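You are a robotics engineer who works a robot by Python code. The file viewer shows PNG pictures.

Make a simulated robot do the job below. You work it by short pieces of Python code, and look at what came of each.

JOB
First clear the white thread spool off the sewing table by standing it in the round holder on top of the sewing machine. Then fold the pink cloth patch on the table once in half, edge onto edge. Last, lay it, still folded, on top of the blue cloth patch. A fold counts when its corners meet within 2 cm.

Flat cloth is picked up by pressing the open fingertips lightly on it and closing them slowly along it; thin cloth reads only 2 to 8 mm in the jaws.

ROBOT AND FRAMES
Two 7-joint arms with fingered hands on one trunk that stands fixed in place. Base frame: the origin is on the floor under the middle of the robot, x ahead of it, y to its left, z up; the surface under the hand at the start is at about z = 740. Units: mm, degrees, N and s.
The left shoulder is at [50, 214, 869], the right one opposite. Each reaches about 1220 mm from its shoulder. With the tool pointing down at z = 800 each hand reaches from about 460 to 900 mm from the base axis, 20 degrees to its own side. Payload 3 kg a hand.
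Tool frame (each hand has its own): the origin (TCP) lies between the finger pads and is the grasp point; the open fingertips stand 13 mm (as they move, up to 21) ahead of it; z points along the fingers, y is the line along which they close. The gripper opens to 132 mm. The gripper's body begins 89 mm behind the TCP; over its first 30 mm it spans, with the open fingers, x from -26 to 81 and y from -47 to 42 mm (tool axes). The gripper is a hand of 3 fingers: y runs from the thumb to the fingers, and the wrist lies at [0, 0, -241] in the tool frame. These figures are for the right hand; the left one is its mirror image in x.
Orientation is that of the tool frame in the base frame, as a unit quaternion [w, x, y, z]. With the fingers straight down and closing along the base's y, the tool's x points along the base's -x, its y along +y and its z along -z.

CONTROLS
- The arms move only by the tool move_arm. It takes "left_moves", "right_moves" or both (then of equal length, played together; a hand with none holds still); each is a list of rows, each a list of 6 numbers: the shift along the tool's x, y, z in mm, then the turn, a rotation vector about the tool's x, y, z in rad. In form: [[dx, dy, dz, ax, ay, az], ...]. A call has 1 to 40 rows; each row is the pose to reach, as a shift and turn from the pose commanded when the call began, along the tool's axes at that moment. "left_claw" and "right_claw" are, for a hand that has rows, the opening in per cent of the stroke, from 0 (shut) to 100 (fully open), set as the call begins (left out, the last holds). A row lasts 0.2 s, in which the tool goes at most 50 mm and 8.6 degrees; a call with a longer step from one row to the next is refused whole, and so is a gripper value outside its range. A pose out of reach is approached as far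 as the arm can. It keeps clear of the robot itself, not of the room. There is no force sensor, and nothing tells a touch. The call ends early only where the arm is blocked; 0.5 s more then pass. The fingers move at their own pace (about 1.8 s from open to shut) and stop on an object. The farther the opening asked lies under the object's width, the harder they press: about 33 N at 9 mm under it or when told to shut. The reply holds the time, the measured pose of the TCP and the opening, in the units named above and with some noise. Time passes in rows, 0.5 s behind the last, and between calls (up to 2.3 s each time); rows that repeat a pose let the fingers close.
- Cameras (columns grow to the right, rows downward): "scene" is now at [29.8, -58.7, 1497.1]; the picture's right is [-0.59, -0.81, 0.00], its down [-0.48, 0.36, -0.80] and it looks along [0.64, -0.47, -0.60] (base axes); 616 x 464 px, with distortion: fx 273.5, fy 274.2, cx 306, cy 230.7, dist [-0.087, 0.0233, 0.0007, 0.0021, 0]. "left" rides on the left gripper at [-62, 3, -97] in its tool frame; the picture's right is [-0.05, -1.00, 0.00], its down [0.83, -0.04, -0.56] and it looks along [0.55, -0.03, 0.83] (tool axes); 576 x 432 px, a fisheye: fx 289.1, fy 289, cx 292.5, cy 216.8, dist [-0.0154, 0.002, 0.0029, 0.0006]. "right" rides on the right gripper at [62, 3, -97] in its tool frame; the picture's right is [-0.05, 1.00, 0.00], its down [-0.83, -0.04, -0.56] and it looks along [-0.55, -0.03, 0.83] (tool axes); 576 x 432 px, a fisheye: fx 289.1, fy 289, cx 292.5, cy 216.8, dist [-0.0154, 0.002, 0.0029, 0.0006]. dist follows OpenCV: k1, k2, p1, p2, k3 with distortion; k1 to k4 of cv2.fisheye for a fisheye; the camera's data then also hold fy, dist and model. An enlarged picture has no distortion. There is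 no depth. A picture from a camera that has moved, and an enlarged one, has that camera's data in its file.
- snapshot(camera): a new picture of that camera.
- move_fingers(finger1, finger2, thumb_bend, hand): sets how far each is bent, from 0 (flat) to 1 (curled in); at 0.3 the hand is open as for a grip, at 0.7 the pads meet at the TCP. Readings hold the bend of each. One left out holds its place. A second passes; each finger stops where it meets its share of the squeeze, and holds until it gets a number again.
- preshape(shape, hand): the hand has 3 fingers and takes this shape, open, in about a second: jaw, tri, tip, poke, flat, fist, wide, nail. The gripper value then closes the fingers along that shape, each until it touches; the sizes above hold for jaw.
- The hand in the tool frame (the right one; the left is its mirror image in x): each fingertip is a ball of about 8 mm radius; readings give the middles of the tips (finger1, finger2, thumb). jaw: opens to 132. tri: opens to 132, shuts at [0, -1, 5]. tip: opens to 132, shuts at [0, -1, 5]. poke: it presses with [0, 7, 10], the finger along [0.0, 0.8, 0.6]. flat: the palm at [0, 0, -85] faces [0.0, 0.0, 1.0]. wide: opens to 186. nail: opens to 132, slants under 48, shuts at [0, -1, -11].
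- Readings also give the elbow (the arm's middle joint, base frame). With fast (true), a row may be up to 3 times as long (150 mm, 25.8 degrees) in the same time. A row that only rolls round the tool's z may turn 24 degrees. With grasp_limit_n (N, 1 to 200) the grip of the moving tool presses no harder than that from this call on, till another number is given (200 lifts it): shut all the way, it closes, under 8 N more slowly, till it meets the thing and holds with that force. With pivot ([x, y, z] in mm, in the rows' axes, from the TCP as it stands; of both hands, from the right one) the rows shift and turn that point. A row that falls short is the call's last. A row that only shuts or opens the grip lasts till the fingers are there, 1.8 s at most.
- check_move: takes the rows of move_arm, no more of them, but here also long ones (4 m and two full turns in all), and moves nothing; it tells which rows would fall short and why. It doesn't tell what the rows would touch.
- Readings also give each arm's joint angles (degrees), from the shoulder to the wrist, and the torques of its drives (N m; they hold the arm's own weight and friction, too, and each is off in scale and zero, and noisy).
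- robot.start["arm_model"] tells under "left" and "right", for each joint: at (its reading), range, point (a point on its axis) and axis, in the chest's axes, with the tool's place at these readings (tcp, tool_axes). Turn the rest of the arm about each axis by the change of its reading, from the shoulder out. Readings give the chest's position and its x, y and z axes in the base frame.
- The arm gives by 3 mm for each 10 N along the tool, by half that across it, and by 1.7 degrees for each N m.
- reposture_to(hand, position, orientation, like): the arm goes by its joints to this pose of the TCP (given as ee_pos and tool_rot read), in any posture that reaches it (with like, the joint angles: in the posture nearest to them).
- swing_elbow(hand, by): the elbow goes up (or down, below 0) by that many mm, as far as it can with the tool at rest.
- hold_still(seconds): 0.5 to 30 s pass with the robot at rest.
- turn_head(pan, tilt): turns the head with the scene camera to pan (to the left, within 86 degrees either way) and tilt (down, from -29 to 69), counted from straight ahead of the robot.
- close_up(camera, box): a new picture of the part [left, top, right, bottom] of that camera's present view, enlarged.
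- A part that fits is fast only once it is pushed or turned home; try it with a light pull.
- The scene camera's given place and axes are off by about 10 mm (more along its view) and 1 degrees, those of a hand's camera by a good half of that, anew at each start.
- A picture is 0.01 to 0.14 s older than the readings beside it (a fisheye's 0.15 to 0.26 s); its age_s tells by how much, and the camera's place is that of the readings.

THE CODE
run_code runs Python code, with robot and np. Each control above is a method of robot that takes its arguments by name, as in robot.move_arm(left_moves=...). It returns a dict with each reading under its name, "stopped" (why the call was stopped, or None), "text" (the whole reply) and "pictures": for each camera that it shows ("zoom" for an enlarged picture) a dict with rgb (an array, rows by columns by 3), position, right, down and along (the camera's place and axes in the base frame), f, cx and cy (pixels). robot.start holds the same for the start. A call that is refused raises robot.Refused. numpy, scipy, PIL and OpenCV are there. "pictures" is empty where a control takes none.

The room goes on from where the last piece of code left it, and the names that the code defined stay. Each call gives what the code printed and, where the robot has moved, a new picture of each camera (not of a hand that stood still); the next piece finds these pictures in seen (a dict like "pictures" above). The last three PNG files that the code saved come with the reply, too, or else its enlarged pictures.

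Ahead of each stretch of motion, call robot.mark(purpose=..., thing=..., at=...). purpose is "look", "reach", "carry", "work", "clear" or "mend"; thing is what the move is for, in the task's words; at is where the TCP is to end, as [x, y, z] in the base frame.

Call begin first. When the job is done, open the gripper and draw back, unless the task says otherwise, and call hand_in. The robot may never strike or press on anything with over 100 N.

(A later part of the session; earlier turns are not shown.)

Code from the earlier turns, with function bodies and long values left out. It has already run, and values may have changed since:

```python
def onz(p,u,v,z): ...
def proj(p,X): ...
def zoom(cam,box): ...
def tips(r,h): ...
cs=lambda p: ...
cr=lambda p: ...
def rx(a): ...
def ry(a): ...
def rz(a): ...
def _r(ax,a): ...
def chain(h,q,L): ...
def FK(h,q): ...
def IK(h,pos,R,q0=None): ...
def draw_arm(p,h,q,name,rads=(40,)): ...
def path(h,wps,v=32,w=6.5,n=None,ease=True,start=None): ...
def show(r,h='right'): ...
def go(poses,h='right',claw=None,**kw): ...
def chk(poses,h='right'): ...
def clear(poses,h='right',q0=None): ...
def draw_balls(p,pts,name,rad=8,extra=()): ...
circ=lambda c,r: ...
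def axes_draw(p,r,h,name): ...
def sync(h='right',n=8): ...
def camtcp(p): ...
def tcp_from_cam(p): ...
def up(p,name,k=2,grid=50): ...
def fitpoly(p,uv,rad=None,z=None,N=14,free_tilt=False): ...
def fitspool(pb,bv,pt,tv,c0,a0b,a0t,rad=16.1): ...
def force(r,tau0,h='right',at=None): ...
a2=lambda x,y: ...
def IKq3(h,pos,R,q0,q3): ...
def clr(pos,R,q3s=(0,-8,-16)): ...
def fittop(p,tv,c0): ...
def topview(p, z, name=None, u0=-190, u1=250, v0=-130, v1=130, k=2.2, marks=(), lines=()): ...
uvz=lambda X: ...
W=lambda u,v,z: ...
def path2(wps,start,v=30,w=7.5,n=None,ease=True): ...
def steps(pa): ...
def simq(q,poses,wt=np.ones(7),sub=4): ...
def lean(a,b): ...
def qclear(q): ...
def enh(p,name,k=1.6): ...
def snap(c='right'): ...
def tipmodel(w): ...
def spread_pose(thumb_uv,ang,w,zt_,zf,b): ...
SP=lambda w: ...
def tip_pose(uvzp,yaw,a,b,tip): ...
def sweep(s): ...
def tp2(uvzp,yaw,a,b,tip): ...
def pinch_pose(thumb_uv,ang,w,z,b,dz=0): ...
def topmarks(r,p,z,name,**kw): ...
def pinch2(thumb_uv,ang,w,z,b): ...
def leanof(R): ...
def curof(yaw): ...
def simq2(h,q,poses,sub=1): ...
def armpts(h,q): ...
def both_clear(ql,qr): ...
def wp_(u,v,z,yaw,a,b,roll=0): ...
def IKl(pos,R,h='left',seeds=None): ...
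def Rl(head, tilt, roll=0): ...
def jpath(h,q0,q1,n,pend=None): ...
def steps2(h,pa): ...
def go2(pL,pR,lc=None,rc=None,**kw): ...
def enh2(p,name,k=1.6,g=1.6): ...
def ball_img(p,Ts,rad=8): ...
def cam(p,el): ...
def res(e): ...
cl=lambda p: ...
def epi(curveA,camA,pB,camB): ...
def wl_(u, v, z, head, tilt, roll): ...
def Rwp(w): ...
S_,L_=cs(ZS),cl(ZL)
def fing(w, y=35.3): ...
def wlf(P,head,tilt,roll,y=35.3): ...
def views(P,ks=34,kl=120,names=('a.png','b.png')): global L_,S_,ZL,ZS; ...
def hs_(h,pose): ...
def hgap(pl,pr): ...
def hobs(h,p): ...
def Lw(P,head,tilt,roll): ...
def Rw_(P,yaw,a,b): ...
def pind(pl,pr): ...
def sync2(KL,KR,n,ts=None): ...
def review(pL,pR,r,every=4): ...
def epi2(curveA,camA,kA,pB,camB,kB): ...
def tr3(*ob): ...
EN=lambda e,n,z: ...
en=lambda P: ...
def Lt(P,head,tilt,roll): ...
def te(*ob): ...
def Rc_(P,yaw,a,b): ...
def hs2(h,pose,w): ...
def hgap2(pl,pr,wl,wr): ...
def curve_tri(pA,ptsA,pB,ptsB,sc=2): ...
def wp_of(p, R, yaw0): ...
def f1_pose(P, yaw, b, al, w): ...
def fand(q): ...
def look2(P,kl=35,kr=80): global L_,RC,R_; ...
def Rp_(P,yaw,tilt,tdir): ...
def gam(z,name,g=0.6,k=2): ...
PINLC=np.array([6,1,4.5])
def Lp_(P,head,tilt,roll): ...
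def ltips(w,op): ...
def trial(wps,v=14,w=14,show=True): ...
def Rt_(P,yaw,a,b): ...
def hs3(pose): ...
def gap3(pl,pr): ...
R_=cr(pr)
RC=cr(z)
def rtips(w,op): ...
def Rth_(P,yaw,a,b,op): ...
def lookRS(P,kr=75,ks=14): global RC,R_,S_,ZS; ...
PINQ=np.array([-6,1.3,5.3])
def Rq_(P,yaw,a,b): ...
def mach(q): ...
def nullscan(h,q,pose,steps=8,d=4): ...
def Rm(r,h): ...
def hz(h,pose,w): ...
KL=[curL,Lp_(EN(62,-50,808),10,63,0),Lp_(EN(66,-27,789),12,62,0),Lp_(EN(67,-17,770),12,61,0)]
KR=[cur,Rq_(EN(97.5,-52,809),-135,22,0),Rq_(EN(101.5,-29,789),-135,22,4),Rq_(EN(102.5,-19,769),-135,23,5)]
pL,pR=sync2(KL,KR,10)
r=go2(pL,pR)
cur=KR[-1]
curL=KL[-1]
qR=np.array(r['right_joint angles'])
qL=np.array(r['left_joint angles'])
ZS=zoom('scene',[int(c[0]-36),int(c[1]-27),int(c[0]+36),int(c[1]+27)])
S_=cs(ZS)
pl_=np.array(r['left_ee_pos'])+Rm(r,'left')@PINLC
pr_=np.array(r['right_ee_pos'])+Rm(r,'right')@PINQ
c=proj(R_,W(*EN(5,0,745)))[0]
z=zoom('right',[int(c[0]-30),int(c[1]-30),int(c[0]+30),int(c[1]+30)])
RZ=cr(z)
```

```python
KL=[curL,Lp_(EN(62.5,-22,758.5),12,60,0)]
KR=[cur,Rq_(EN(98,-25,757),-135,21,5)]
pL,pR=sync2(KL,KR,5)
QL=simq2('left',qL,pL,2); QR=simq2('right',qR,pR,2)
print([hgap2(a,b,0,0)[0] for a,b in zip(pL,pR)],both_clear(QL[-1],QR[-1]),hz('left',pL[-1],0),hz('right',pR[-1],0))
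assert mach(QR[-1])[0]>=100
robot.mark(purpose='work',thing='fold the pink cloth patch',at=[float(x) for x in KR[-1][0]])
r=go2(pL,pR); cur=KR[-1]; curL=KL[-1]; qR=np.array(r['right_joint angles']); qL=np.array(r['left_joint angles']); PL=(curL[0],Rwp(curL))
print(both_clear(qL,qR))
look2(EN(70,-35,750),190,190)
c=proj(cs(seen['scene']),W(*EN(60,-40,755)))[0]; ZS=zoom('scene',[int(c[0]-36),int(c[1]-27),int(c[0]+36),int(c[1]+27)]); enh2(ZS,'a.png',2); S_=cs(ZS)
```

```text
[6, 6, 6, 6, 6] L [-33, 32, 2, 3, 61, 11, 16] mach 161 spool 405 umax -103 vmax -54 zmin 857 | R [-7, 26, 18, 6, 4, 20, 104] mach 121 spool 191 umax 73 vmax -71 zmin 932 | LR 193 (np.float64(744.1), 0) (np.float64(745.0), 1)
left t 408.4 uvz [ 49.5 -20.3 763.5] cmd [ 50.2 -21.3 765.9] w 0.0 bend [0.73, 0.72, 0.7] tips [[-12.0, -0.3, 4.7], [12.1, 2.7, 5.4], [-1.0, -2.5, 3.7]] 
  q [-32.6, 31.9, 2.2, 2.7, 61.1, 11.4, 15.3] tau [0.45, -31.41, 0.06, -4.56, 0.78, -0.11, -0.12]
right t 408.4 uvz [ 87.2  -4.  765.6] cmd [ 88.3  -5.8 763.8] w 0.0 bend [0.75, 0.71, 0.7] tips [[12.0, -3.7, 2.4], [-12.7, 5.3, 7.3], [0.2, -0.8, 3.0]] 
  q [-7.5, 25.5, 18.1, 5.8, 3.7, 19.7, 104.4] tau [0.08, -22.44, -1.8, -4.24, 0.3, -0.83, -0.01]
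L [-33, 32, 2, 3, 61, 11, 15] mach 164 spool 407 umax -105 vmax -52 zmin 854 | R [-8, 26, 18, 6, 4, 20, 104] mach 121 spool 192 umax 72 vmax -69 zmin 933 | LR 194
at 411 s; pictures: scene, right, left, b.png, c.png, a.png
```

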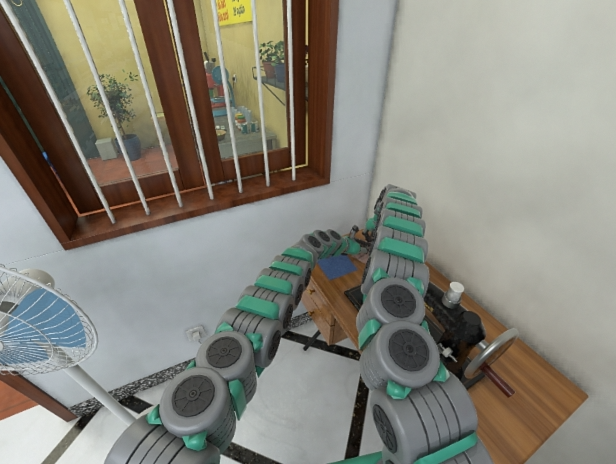

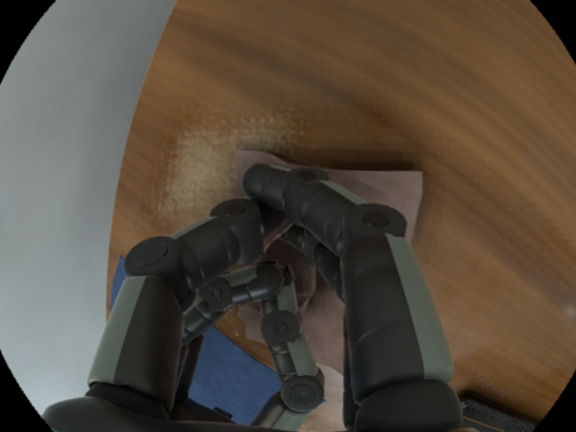

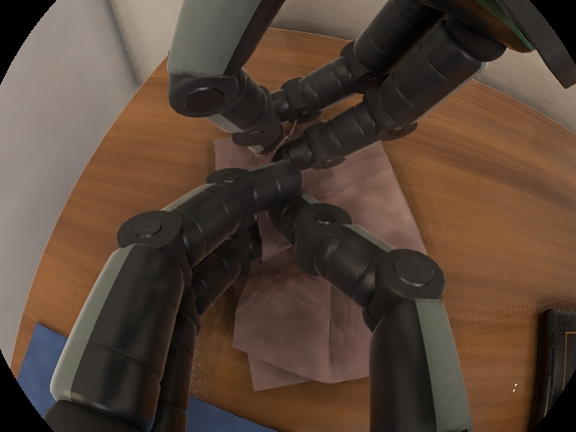

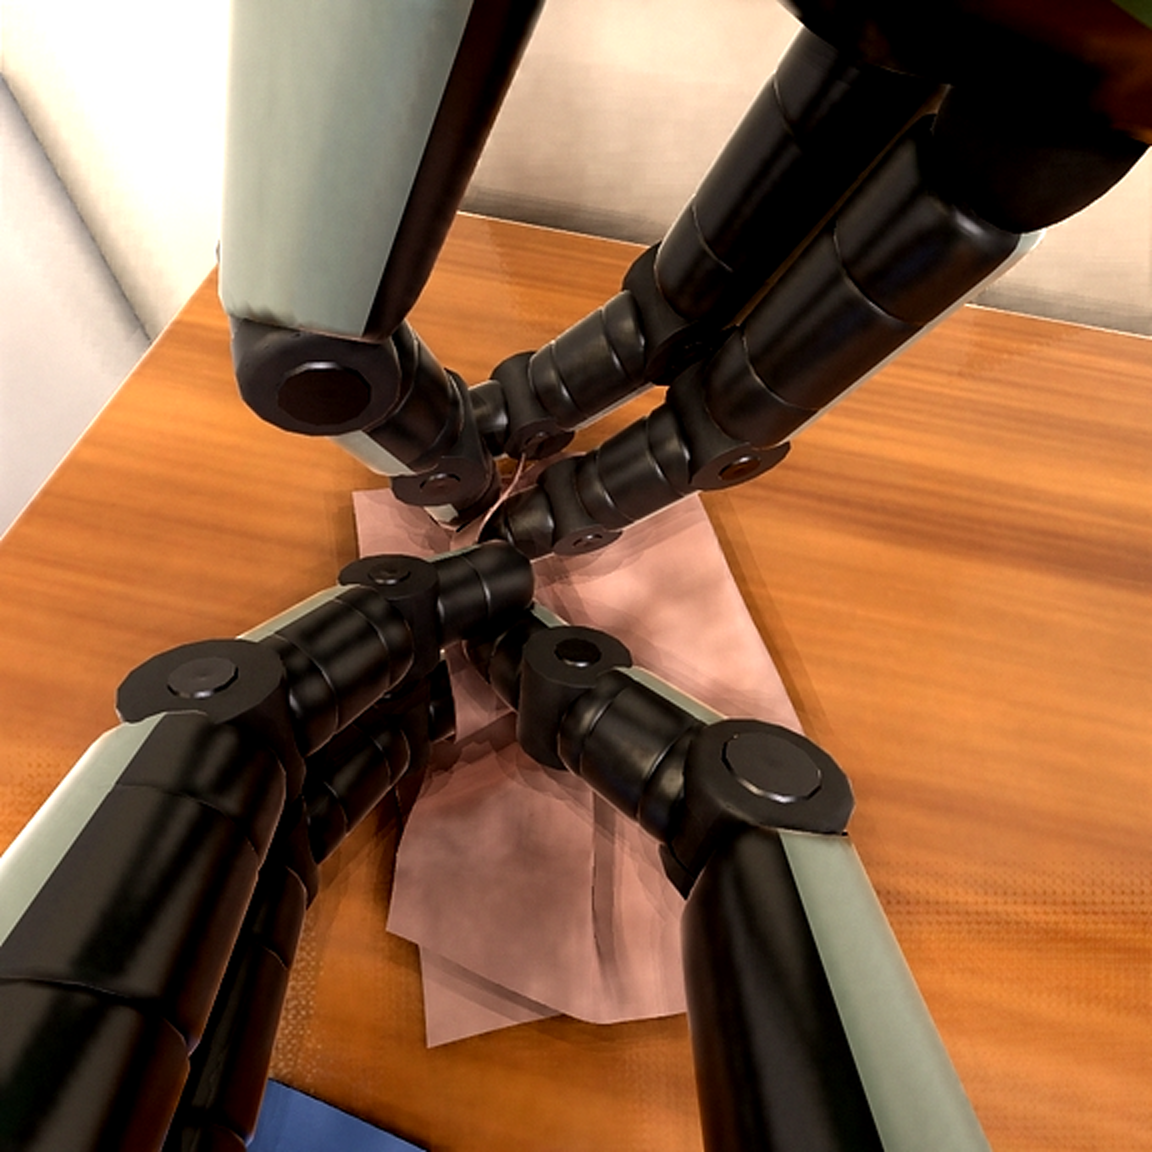

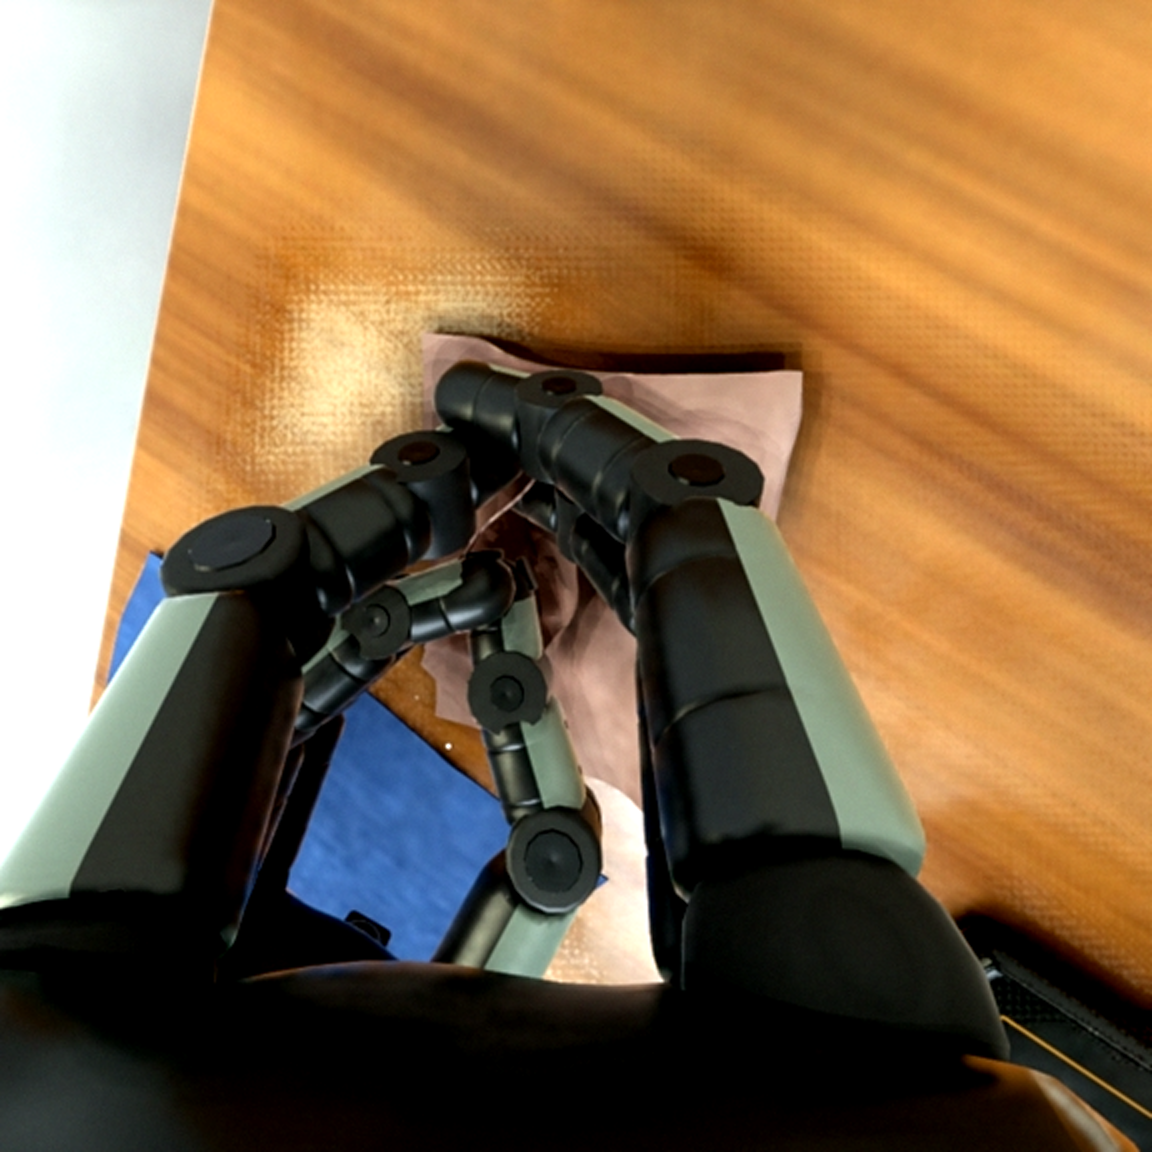

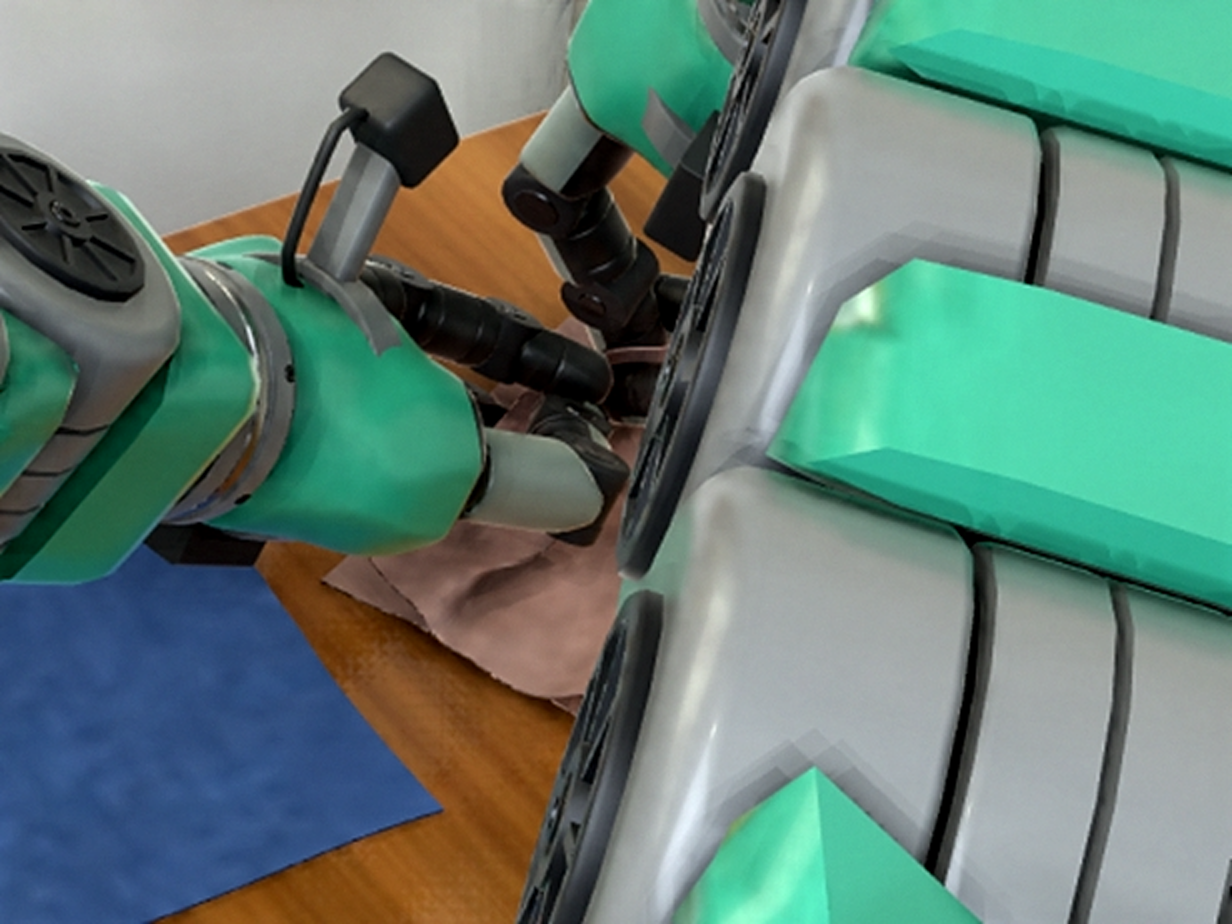

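```python
robot.mark(purpose='work',thing='far corner of the pink cloth patch',at=[float(x) for x in cur[0]])
r=robot.move_fingers(hand='right',thumb_bend=0.5); print(r['right_bend'],r['right_fingertips'],uvz(r['right_ee_pos']),r['right_joint torques'])
print({k:en(uvz(v)).tolist() for k,v in zip(('f1','f2','th'),tips(r,'right'))})
look2(EN(100,-20,752),60,80)
```

```text
[0.77, 0.78, 0.61] [[11.5, -9.1, -0.2], [-12.3, -10.6, 0.5], [-0.3, -24.0, 4.6]] [ 87.3  -4.2 765.5] [-0.63, -21.2, -2.41, -4.18, 0.39, -0.39, 0.04]
{'f1': [112.3, -14.1, 771.0], 'f2': [89.3, -13.4, 764.8], 'th': [100.4, 1.1, 767.7]}
at 414 s; pictures: scene, right, b.png, c.png
```

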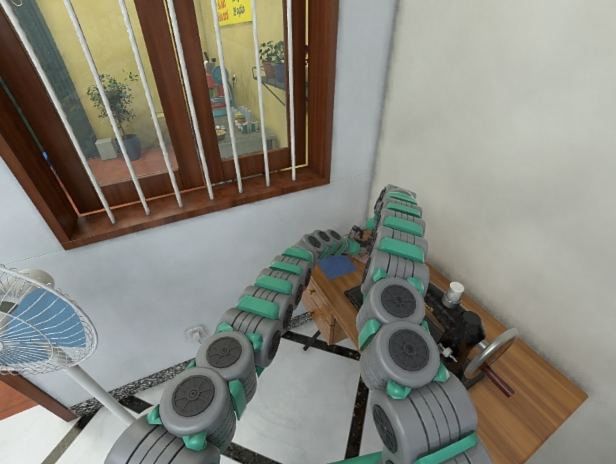

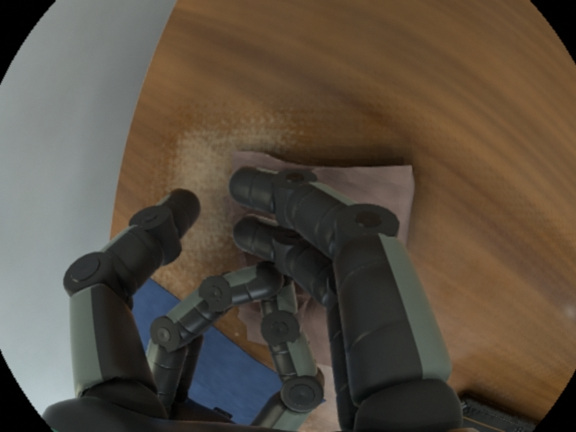

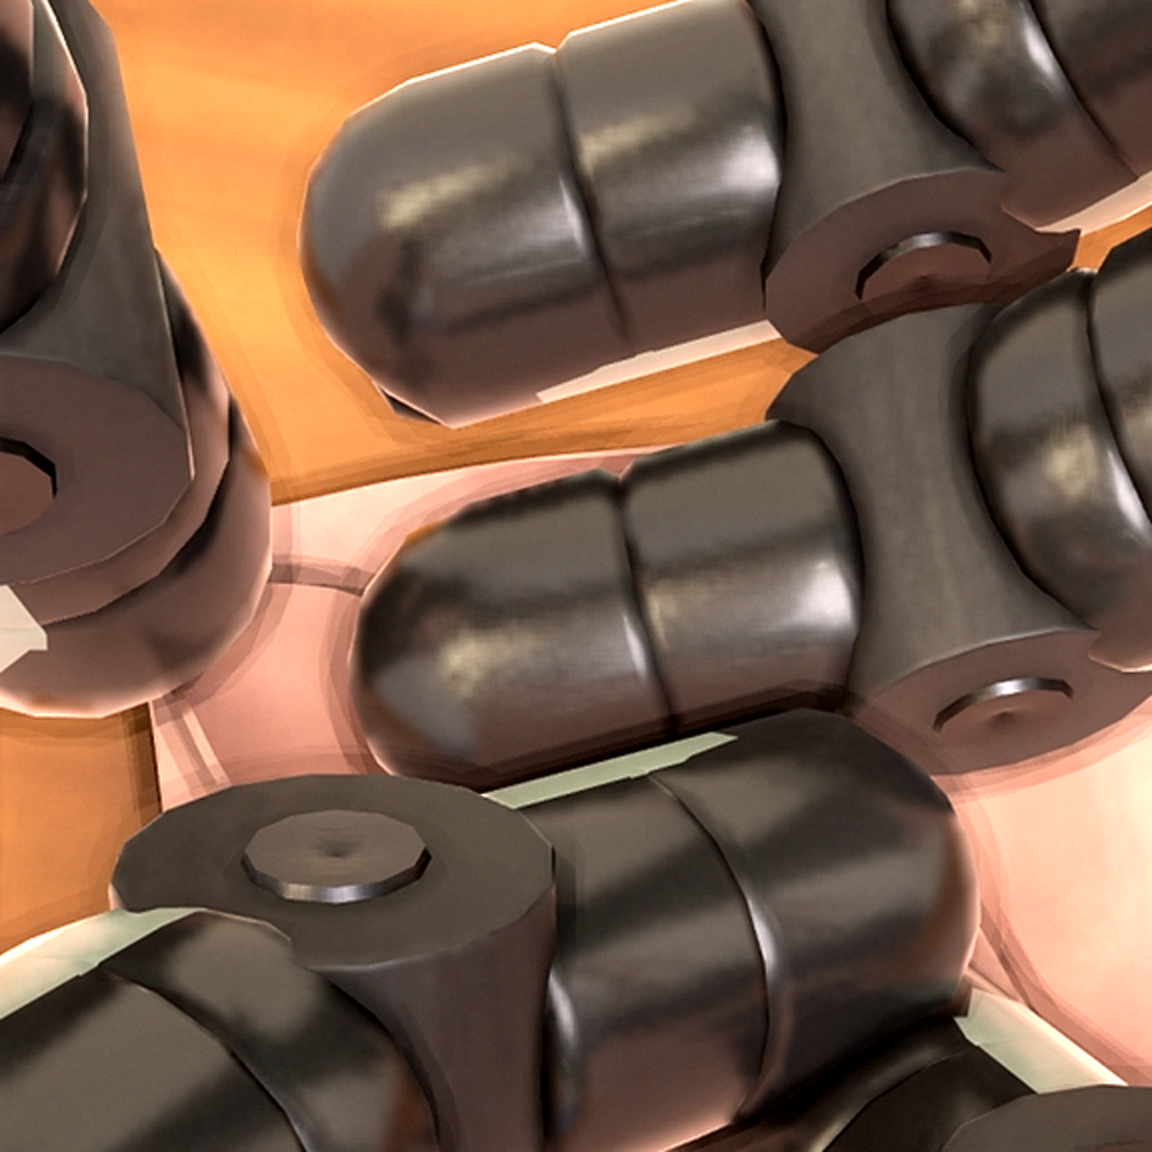

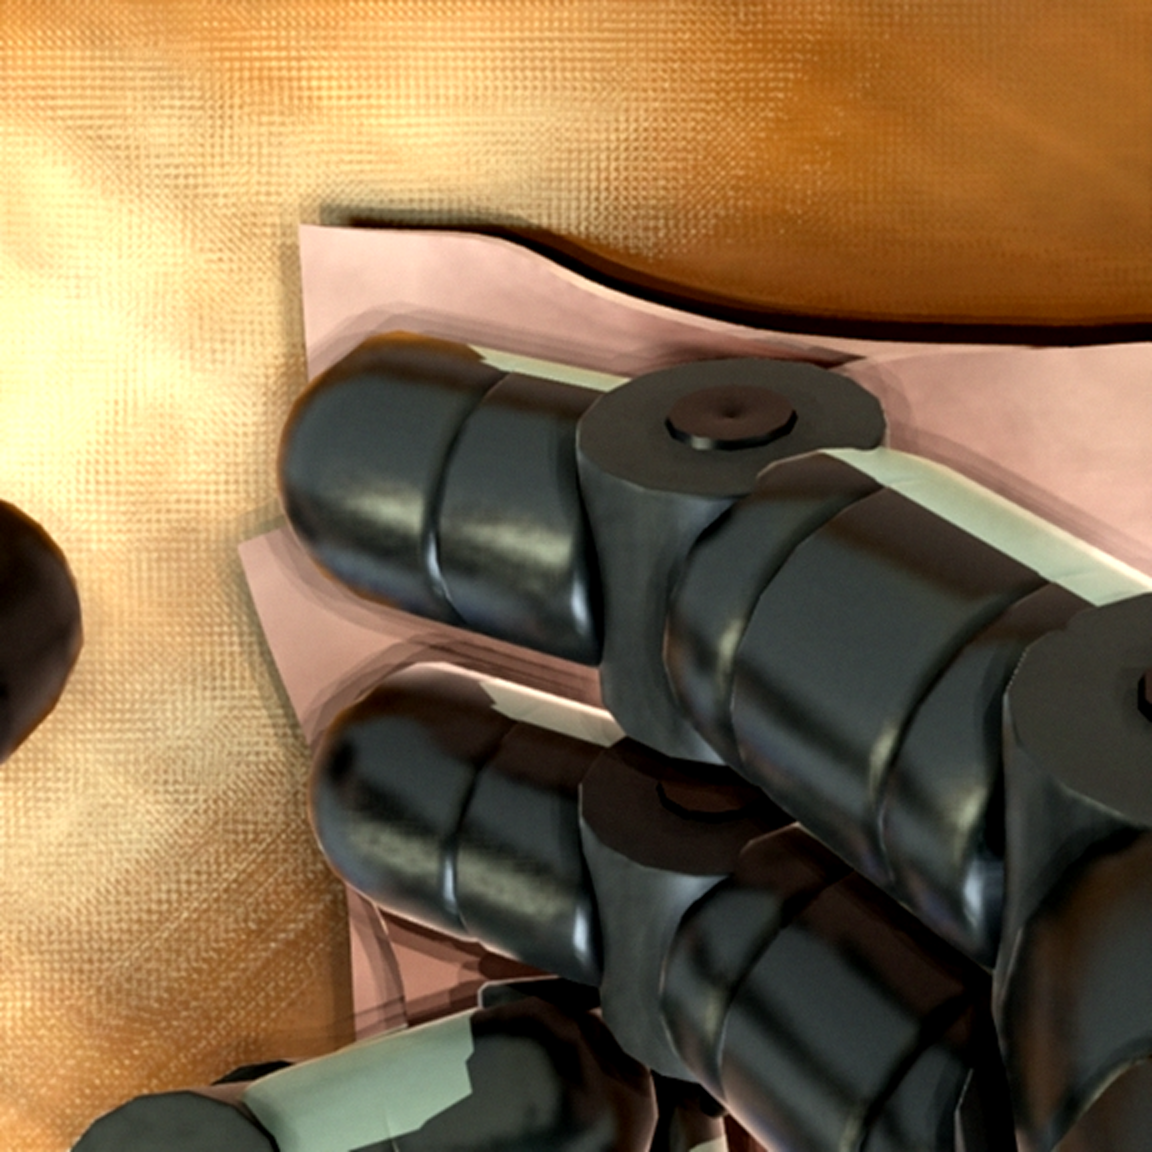

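```python
for nm,(u,v) in dict(p1=(301,224),p2=(238,545),side=(835,368),edge=(305,735),bedge=(355,1030)).items():
    print(nm,[en(uvz(onz(RC,u/2,v/2,z))).tolist() for z in (741,745,750,755)])
c=proj(cs(seen['scene']),W(*EN(100,-10,750)))[0]; ZS=zoom('scene',[int(c[0]-20),int(c[1]-15),int(c[0]+20),int(c[1]+15)]); enh2(ZS,'a.png',2); S_=cs(ZS)
pl=snap('left'); c=proj(cl(pl),W(*EN(100,0,750)))[0]; z=zoom('left',[int(c[0]-60),int(c[1]-60),int(c[0]+60),int(c[1]+60)]); gam(z,'b.png',0.7,2); L_=cl(z)
for z_ in (741,745,750,755): print((proj(L_,onz(RC,238/2,545/2,z_))*2).round(),(proj(S_,onz(RC,238/2,545/2,z_))*2).round())
```

```text
p1 [[120.4, 7.8, 741.0], [121.0, 5.7, 745.0], [121.8, 2.9, 750.0], [122.6, 0.2, 755.0]]
p2 [[95.2, 13.5, 741.0], [96.7, 11.2, 745.0], [98.4, 8.2, 750.0], [100.2, 5.3, 755.0]]
side [[114.8, -32.7, 741.0], [115.6, -33.6, 745.0], [116.6, -34.7, 750.0], [117.6, -35.8, 755.0]]
edge [[80.3, 7.9, 741.0], [82.2, 5.7, 745.0], [84.5, 3.0, 750.0], [86.9, 0.3, 755.0]]
bedge [[54.3, 3.4, 741.0], [57.0, 1.4, 745.0], [60.3, -1.1, 750.0], [63.7, -3.7, 755.0]]
[[450. 830.]] [[467. 488.]]
[[472. 765.]] [[489. 469.]]
[[501. 681.]] [[516. 445.]]
[[531. 593.]] [[543. 422.]]
at 417 s; pictures: a.png, b.png
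```

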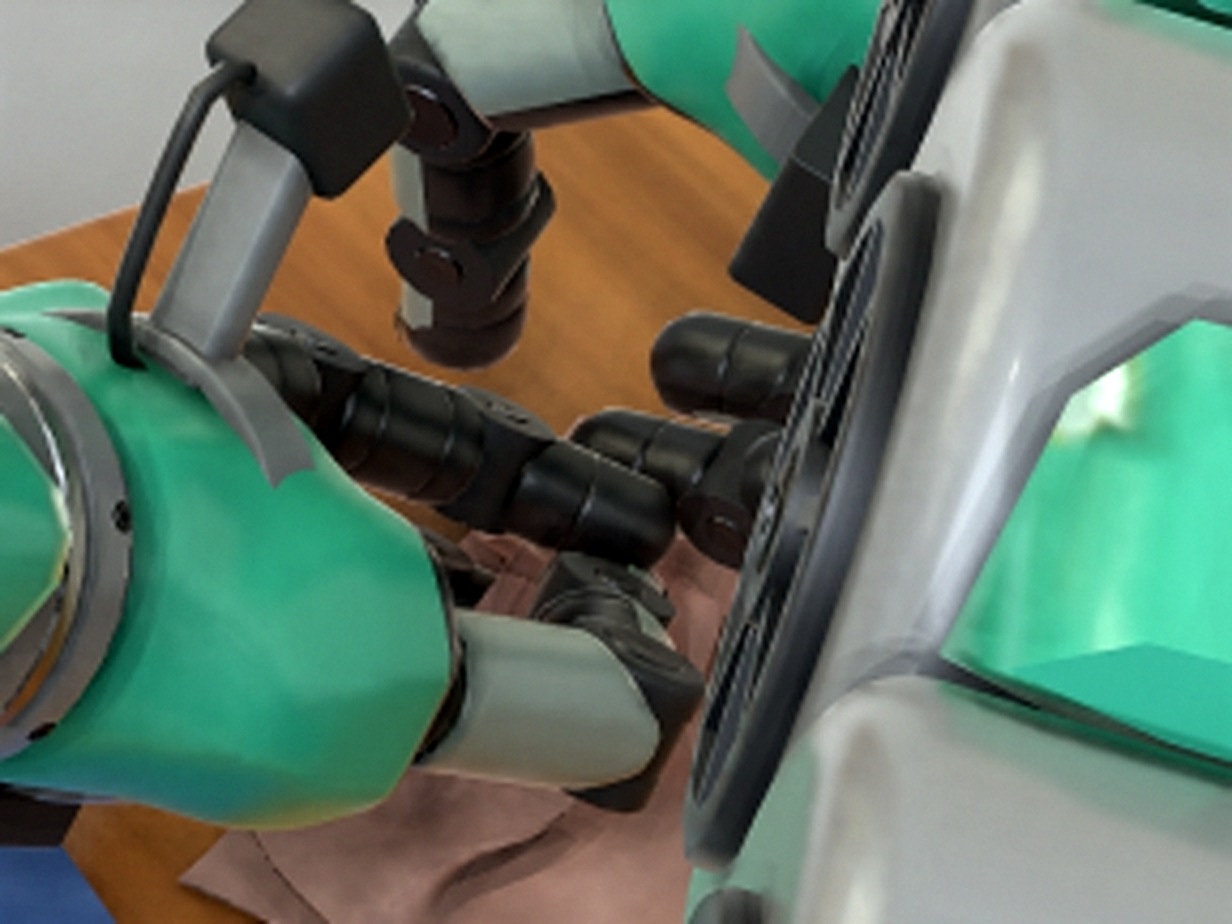

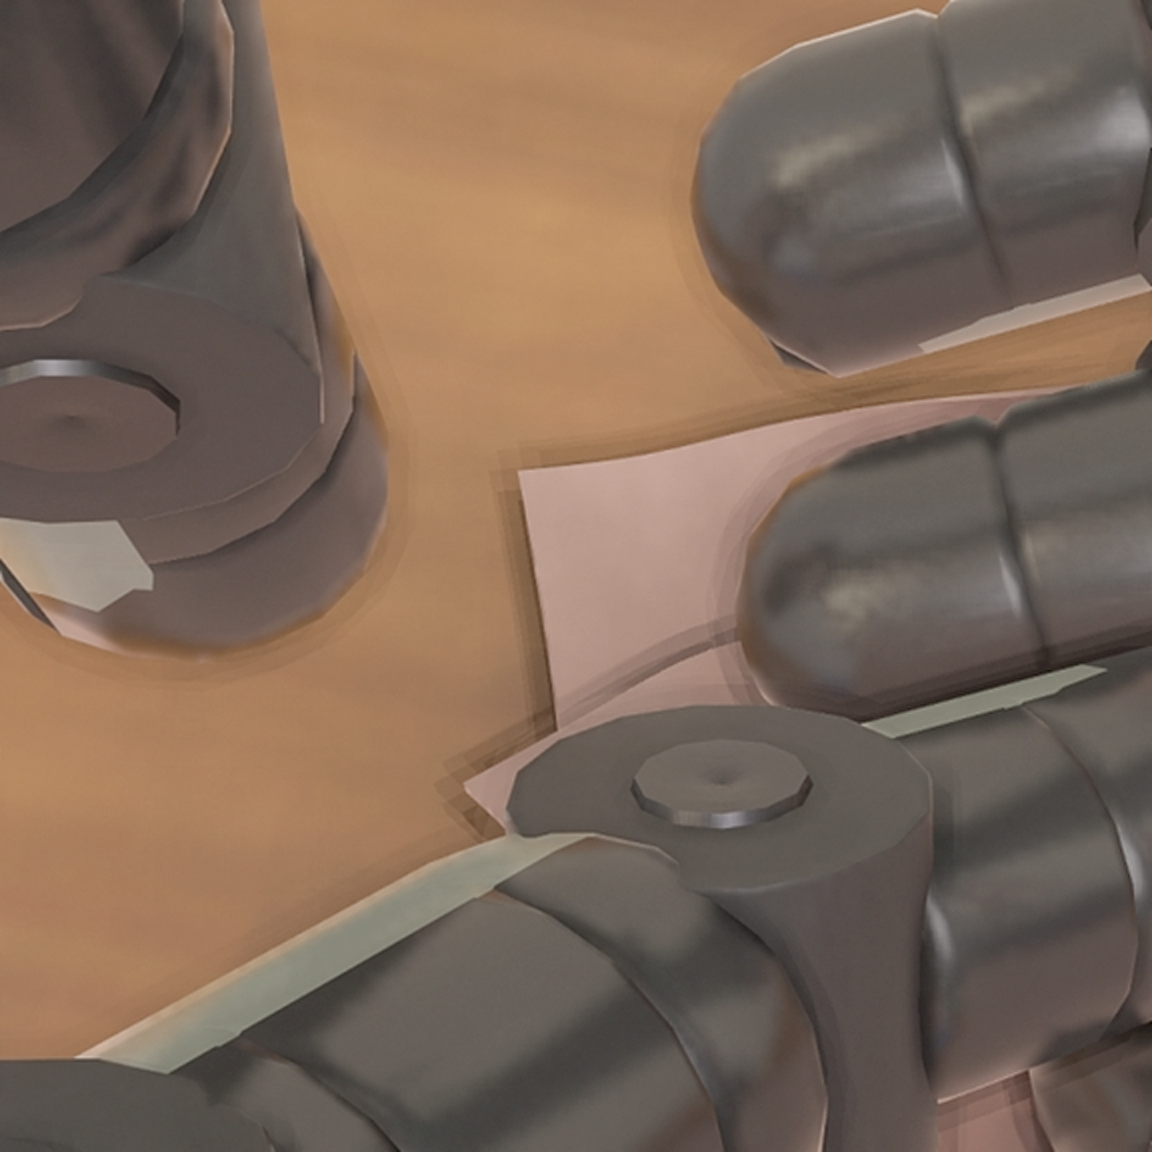

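```python
print(r['right_bend'], r['right_fingertips'])
def Rf2_(P,yaw,a,b,y=20):
    w=wp_(0,0,0,yaw,a,b); return (W(*P)-Rwp(w)@np.array([-12,y,5.2]),)+w[1:]
wl2=Lp_(EN(66,-7,755),12,60,0); PL2=(wl2[0],Rwp(wl2))
for yaw,a,b,y in ((-135,21,5,20),(-135,21,5,40),(-135,24,8,20),(-110,21,5,20),(-90,21,5,20),(-90,24,8,20),(-100,24,8,20),(-100,22,12,20),(-100,26,4,20)):
    w=Rf2_(EN(96,13,748),yaw,a,b,y); w2=Rf2_(EN(118,9,748),yaw,a,b,y)
    pa=path2([w,w2],cur,v=20,w=8); Q=simq2('right',qR,pa,2); op=2*(y-8)
    A,ra=hs2('right',(w[0],Rwp(w)),op)
    print((yaw,a,b,y),'mach',[mach(q)[0] for q in Q[-3:]],Q[-1].round(),'gap',hgap2(PL,(w[0],Rwp(w)),0,op),hgap2(PL2,(w2[0],Rwp(w2)),0,op),'z',(A[:,2]-ra)[[1,3,0,2,8,9]].round(1))
```

```text
[0.77, 0.78, 0.61] [[11.5, -9.1, -0.2], [-12.3, -10.6, 0.5], [-0.3, -24.0, 4.6]]
(-135, 21, 5, 20) mach [93, 72, 63] [ -1.  32.  12.  -3.  11.  26. 112.] gap (-9, (15, 16)) (12, (15, 16)) z [739.2 743.3 745.2 749.3 753.1 766.6]
(-135, 21, 5, 40) mach [88, 60, 52] [  5.  33.   7.  -5.   9.  28. 117.] gap (-6, (15, 16)) (7, (15, 16)) z [739.2 743.3 745.2 749.3 763.9 777.3]
(-135, 24, 8, 20) mach [113, 102, 97] [ -7.  29.  15.   2.   8.  21. 108.] gap (-16, (15, 16)) (6, (15, 16)) z [739.2 742.6 746.8 750.2 754.6 768.1]
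(-110, 21, 5, 20) mach [113, 96, 88] [-2. 30. 12.  0.  9. 24. 86.] gap (-10, (15, 16)) (11, (5, 10)) z [739.2 746.2 747.4 754.4 748.8 759.2]
(-90, 21, 5, 20) mach [124, 111, 104] [ 0. 28. 10.  3.  7. 22. 67.] gap (-13, (15, 12)) (-12, (5, 10)) z [739.2 748.9 748.  757.8 744.  751.5]
(-90, 24, 8, 20) mach [130, 122, 118] [-1. 26. 11.  6.  4. 17. 66.] gap (-22, (15, 12)) (-11, (5, 10)) z [739.2 749.4 749.4 759.6 743.2 749.7]
(-100, 24, 8, 20) mach [128, 119, 115] [-3. 27. 12.  5.  5. 18. 75.] gap (-18, (15, 12)) (-3, (5, 10)) z [739.2 747.7 749.4 757.9 746.3 754.4]
(-100, 22, 12, 20) mach [136, 127, 123] [-4. 27. 12.  6. -1. 17. 80.] gap (-23, (15, 12)) (-5, (15, 12)) z [739.2 749.4 749.3 759.6 743.2 749.6]
(-100, 26, 4, 20) mach [120, 111, 107] [-2. 27. 13.  5. 11. 19. 71.] gap (-12, (15, 12)) (-6, (5, 10)) z [739.2 746.  749.4 756.1 749.4 759.1]
at 417 s; pictures: none, as the robot has not moved
```

```python
robot.mark(purpose='clear',thing='top edge of the pink cloth patch',at=[float(x) for x in curL[0]])
r=robot.move_fingers(hand='left',finger1=0.48,finger2=0.48); print(r['left_bend'],r['left_fingertips'],r['right_bend'],r['right_fingertips'])
pl=snap('left'); enh2(pl,'b.png',2,1.8); Lf=cl(pl); pr=snap('right'); enh2(pr,'c.png',2,1.8); Rf=cr(pr)
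```

```text
[0.63, 0.62, 0.75] [[-11.8, 19.0, 5.0], [11.4, 22.1, 6.4], [0.0, 10.8, -3.4]] [0.77, 0.78, 0.5] [[11.5, -9.1, -0.2], [-11.6, -10.8, -1.2], [0.5, -42.2, 3.9]]
at 419 s; pictures: scene, left, b.png, c.png
```

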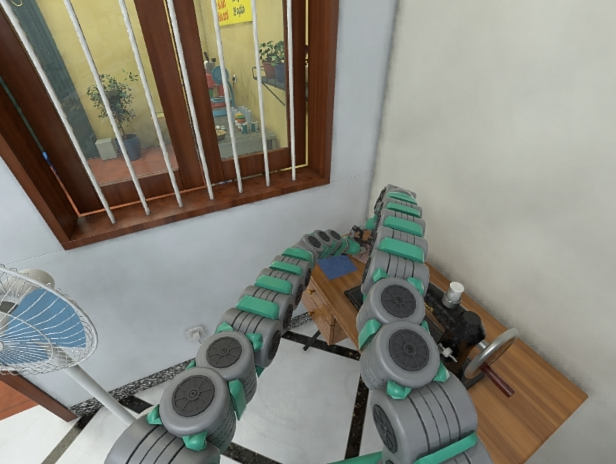

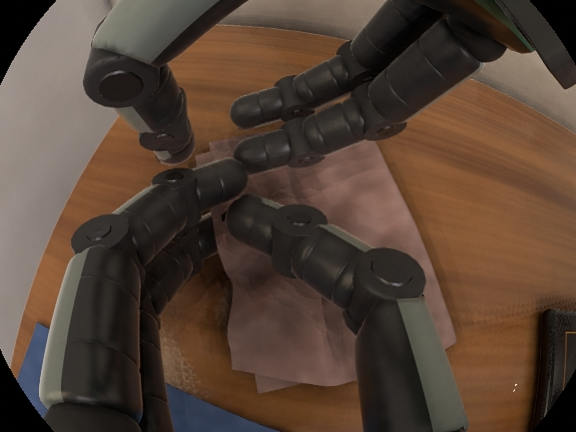

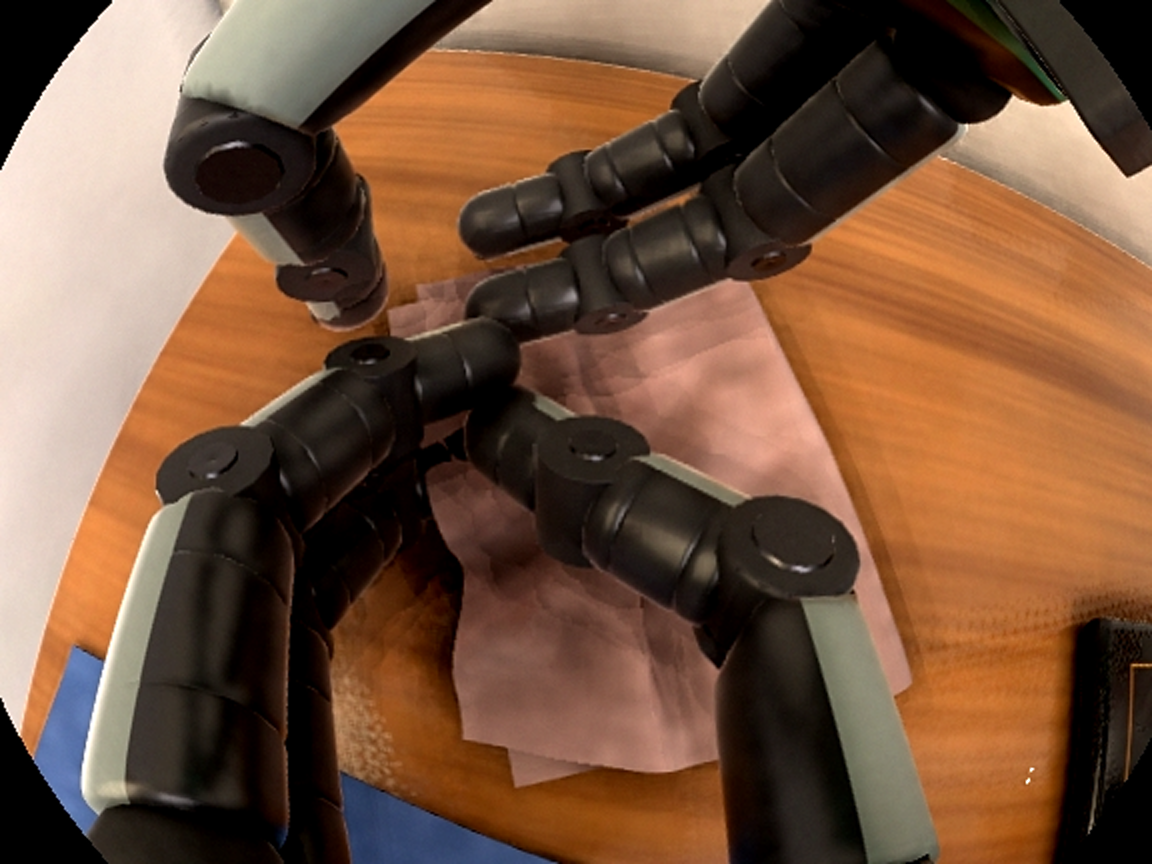

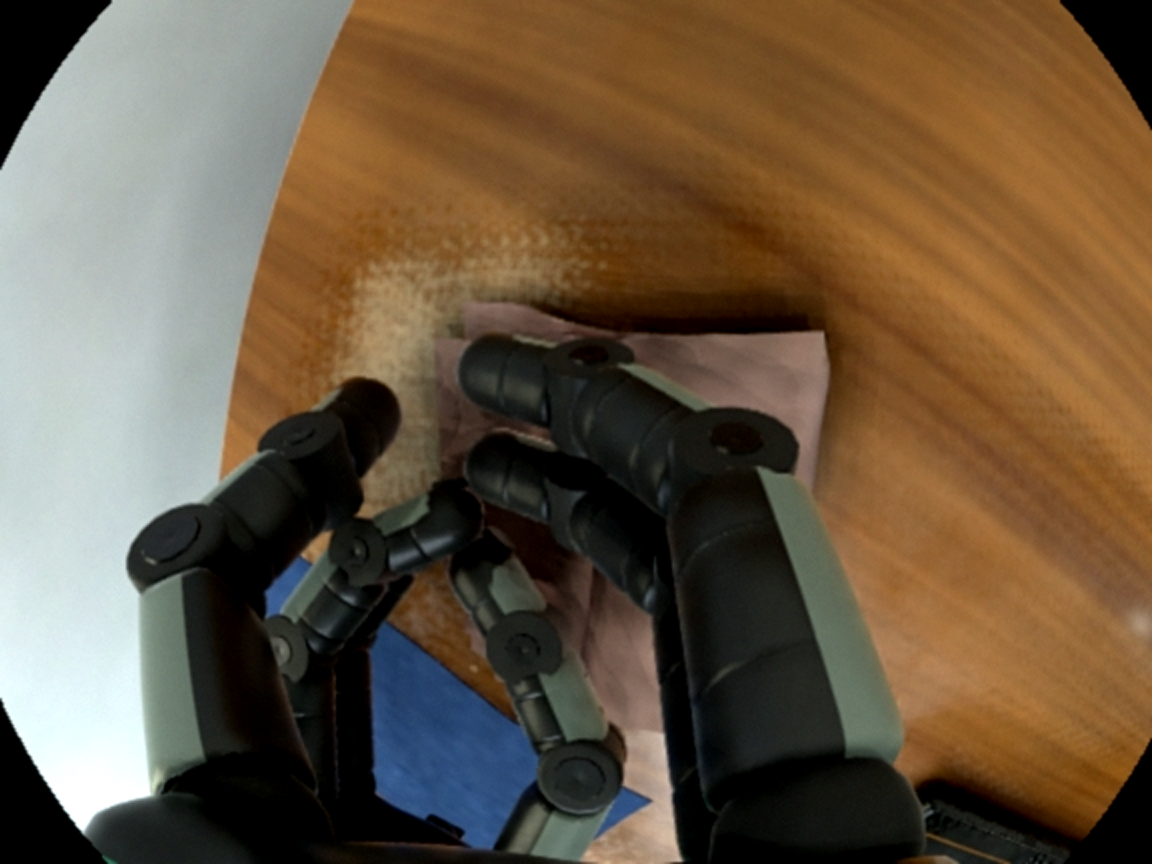

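```python
look2(EN(70,0,748),150,110)
c=proj(cs(seen['scene']),W(*EN(60,-20,750)))[0]; ZS=zoom('scene',[int(c[0]-36),int(c[1]-27),int(c[0]+36),int(c[1]+27)]); enh2(ZS,'a.png',2); S_=cs(ZS)
print(en(uvz(onz(Rf,437/2,340/2,743))),en(uvz(onz(Rf,465/2,303/2,742))),en(uvz(onz(Lf,462/2,738/2,743))),en(uvz(onz(Lf,515/2,787/2,741))))
```

```text
[110.1  14.9 743. ] [120.1   7.3 742. ] [  5.6   9.6 743. ] [ -6.4   1.4 741. ]
at 419 s; pictures: b.png, c.png, a.png
```

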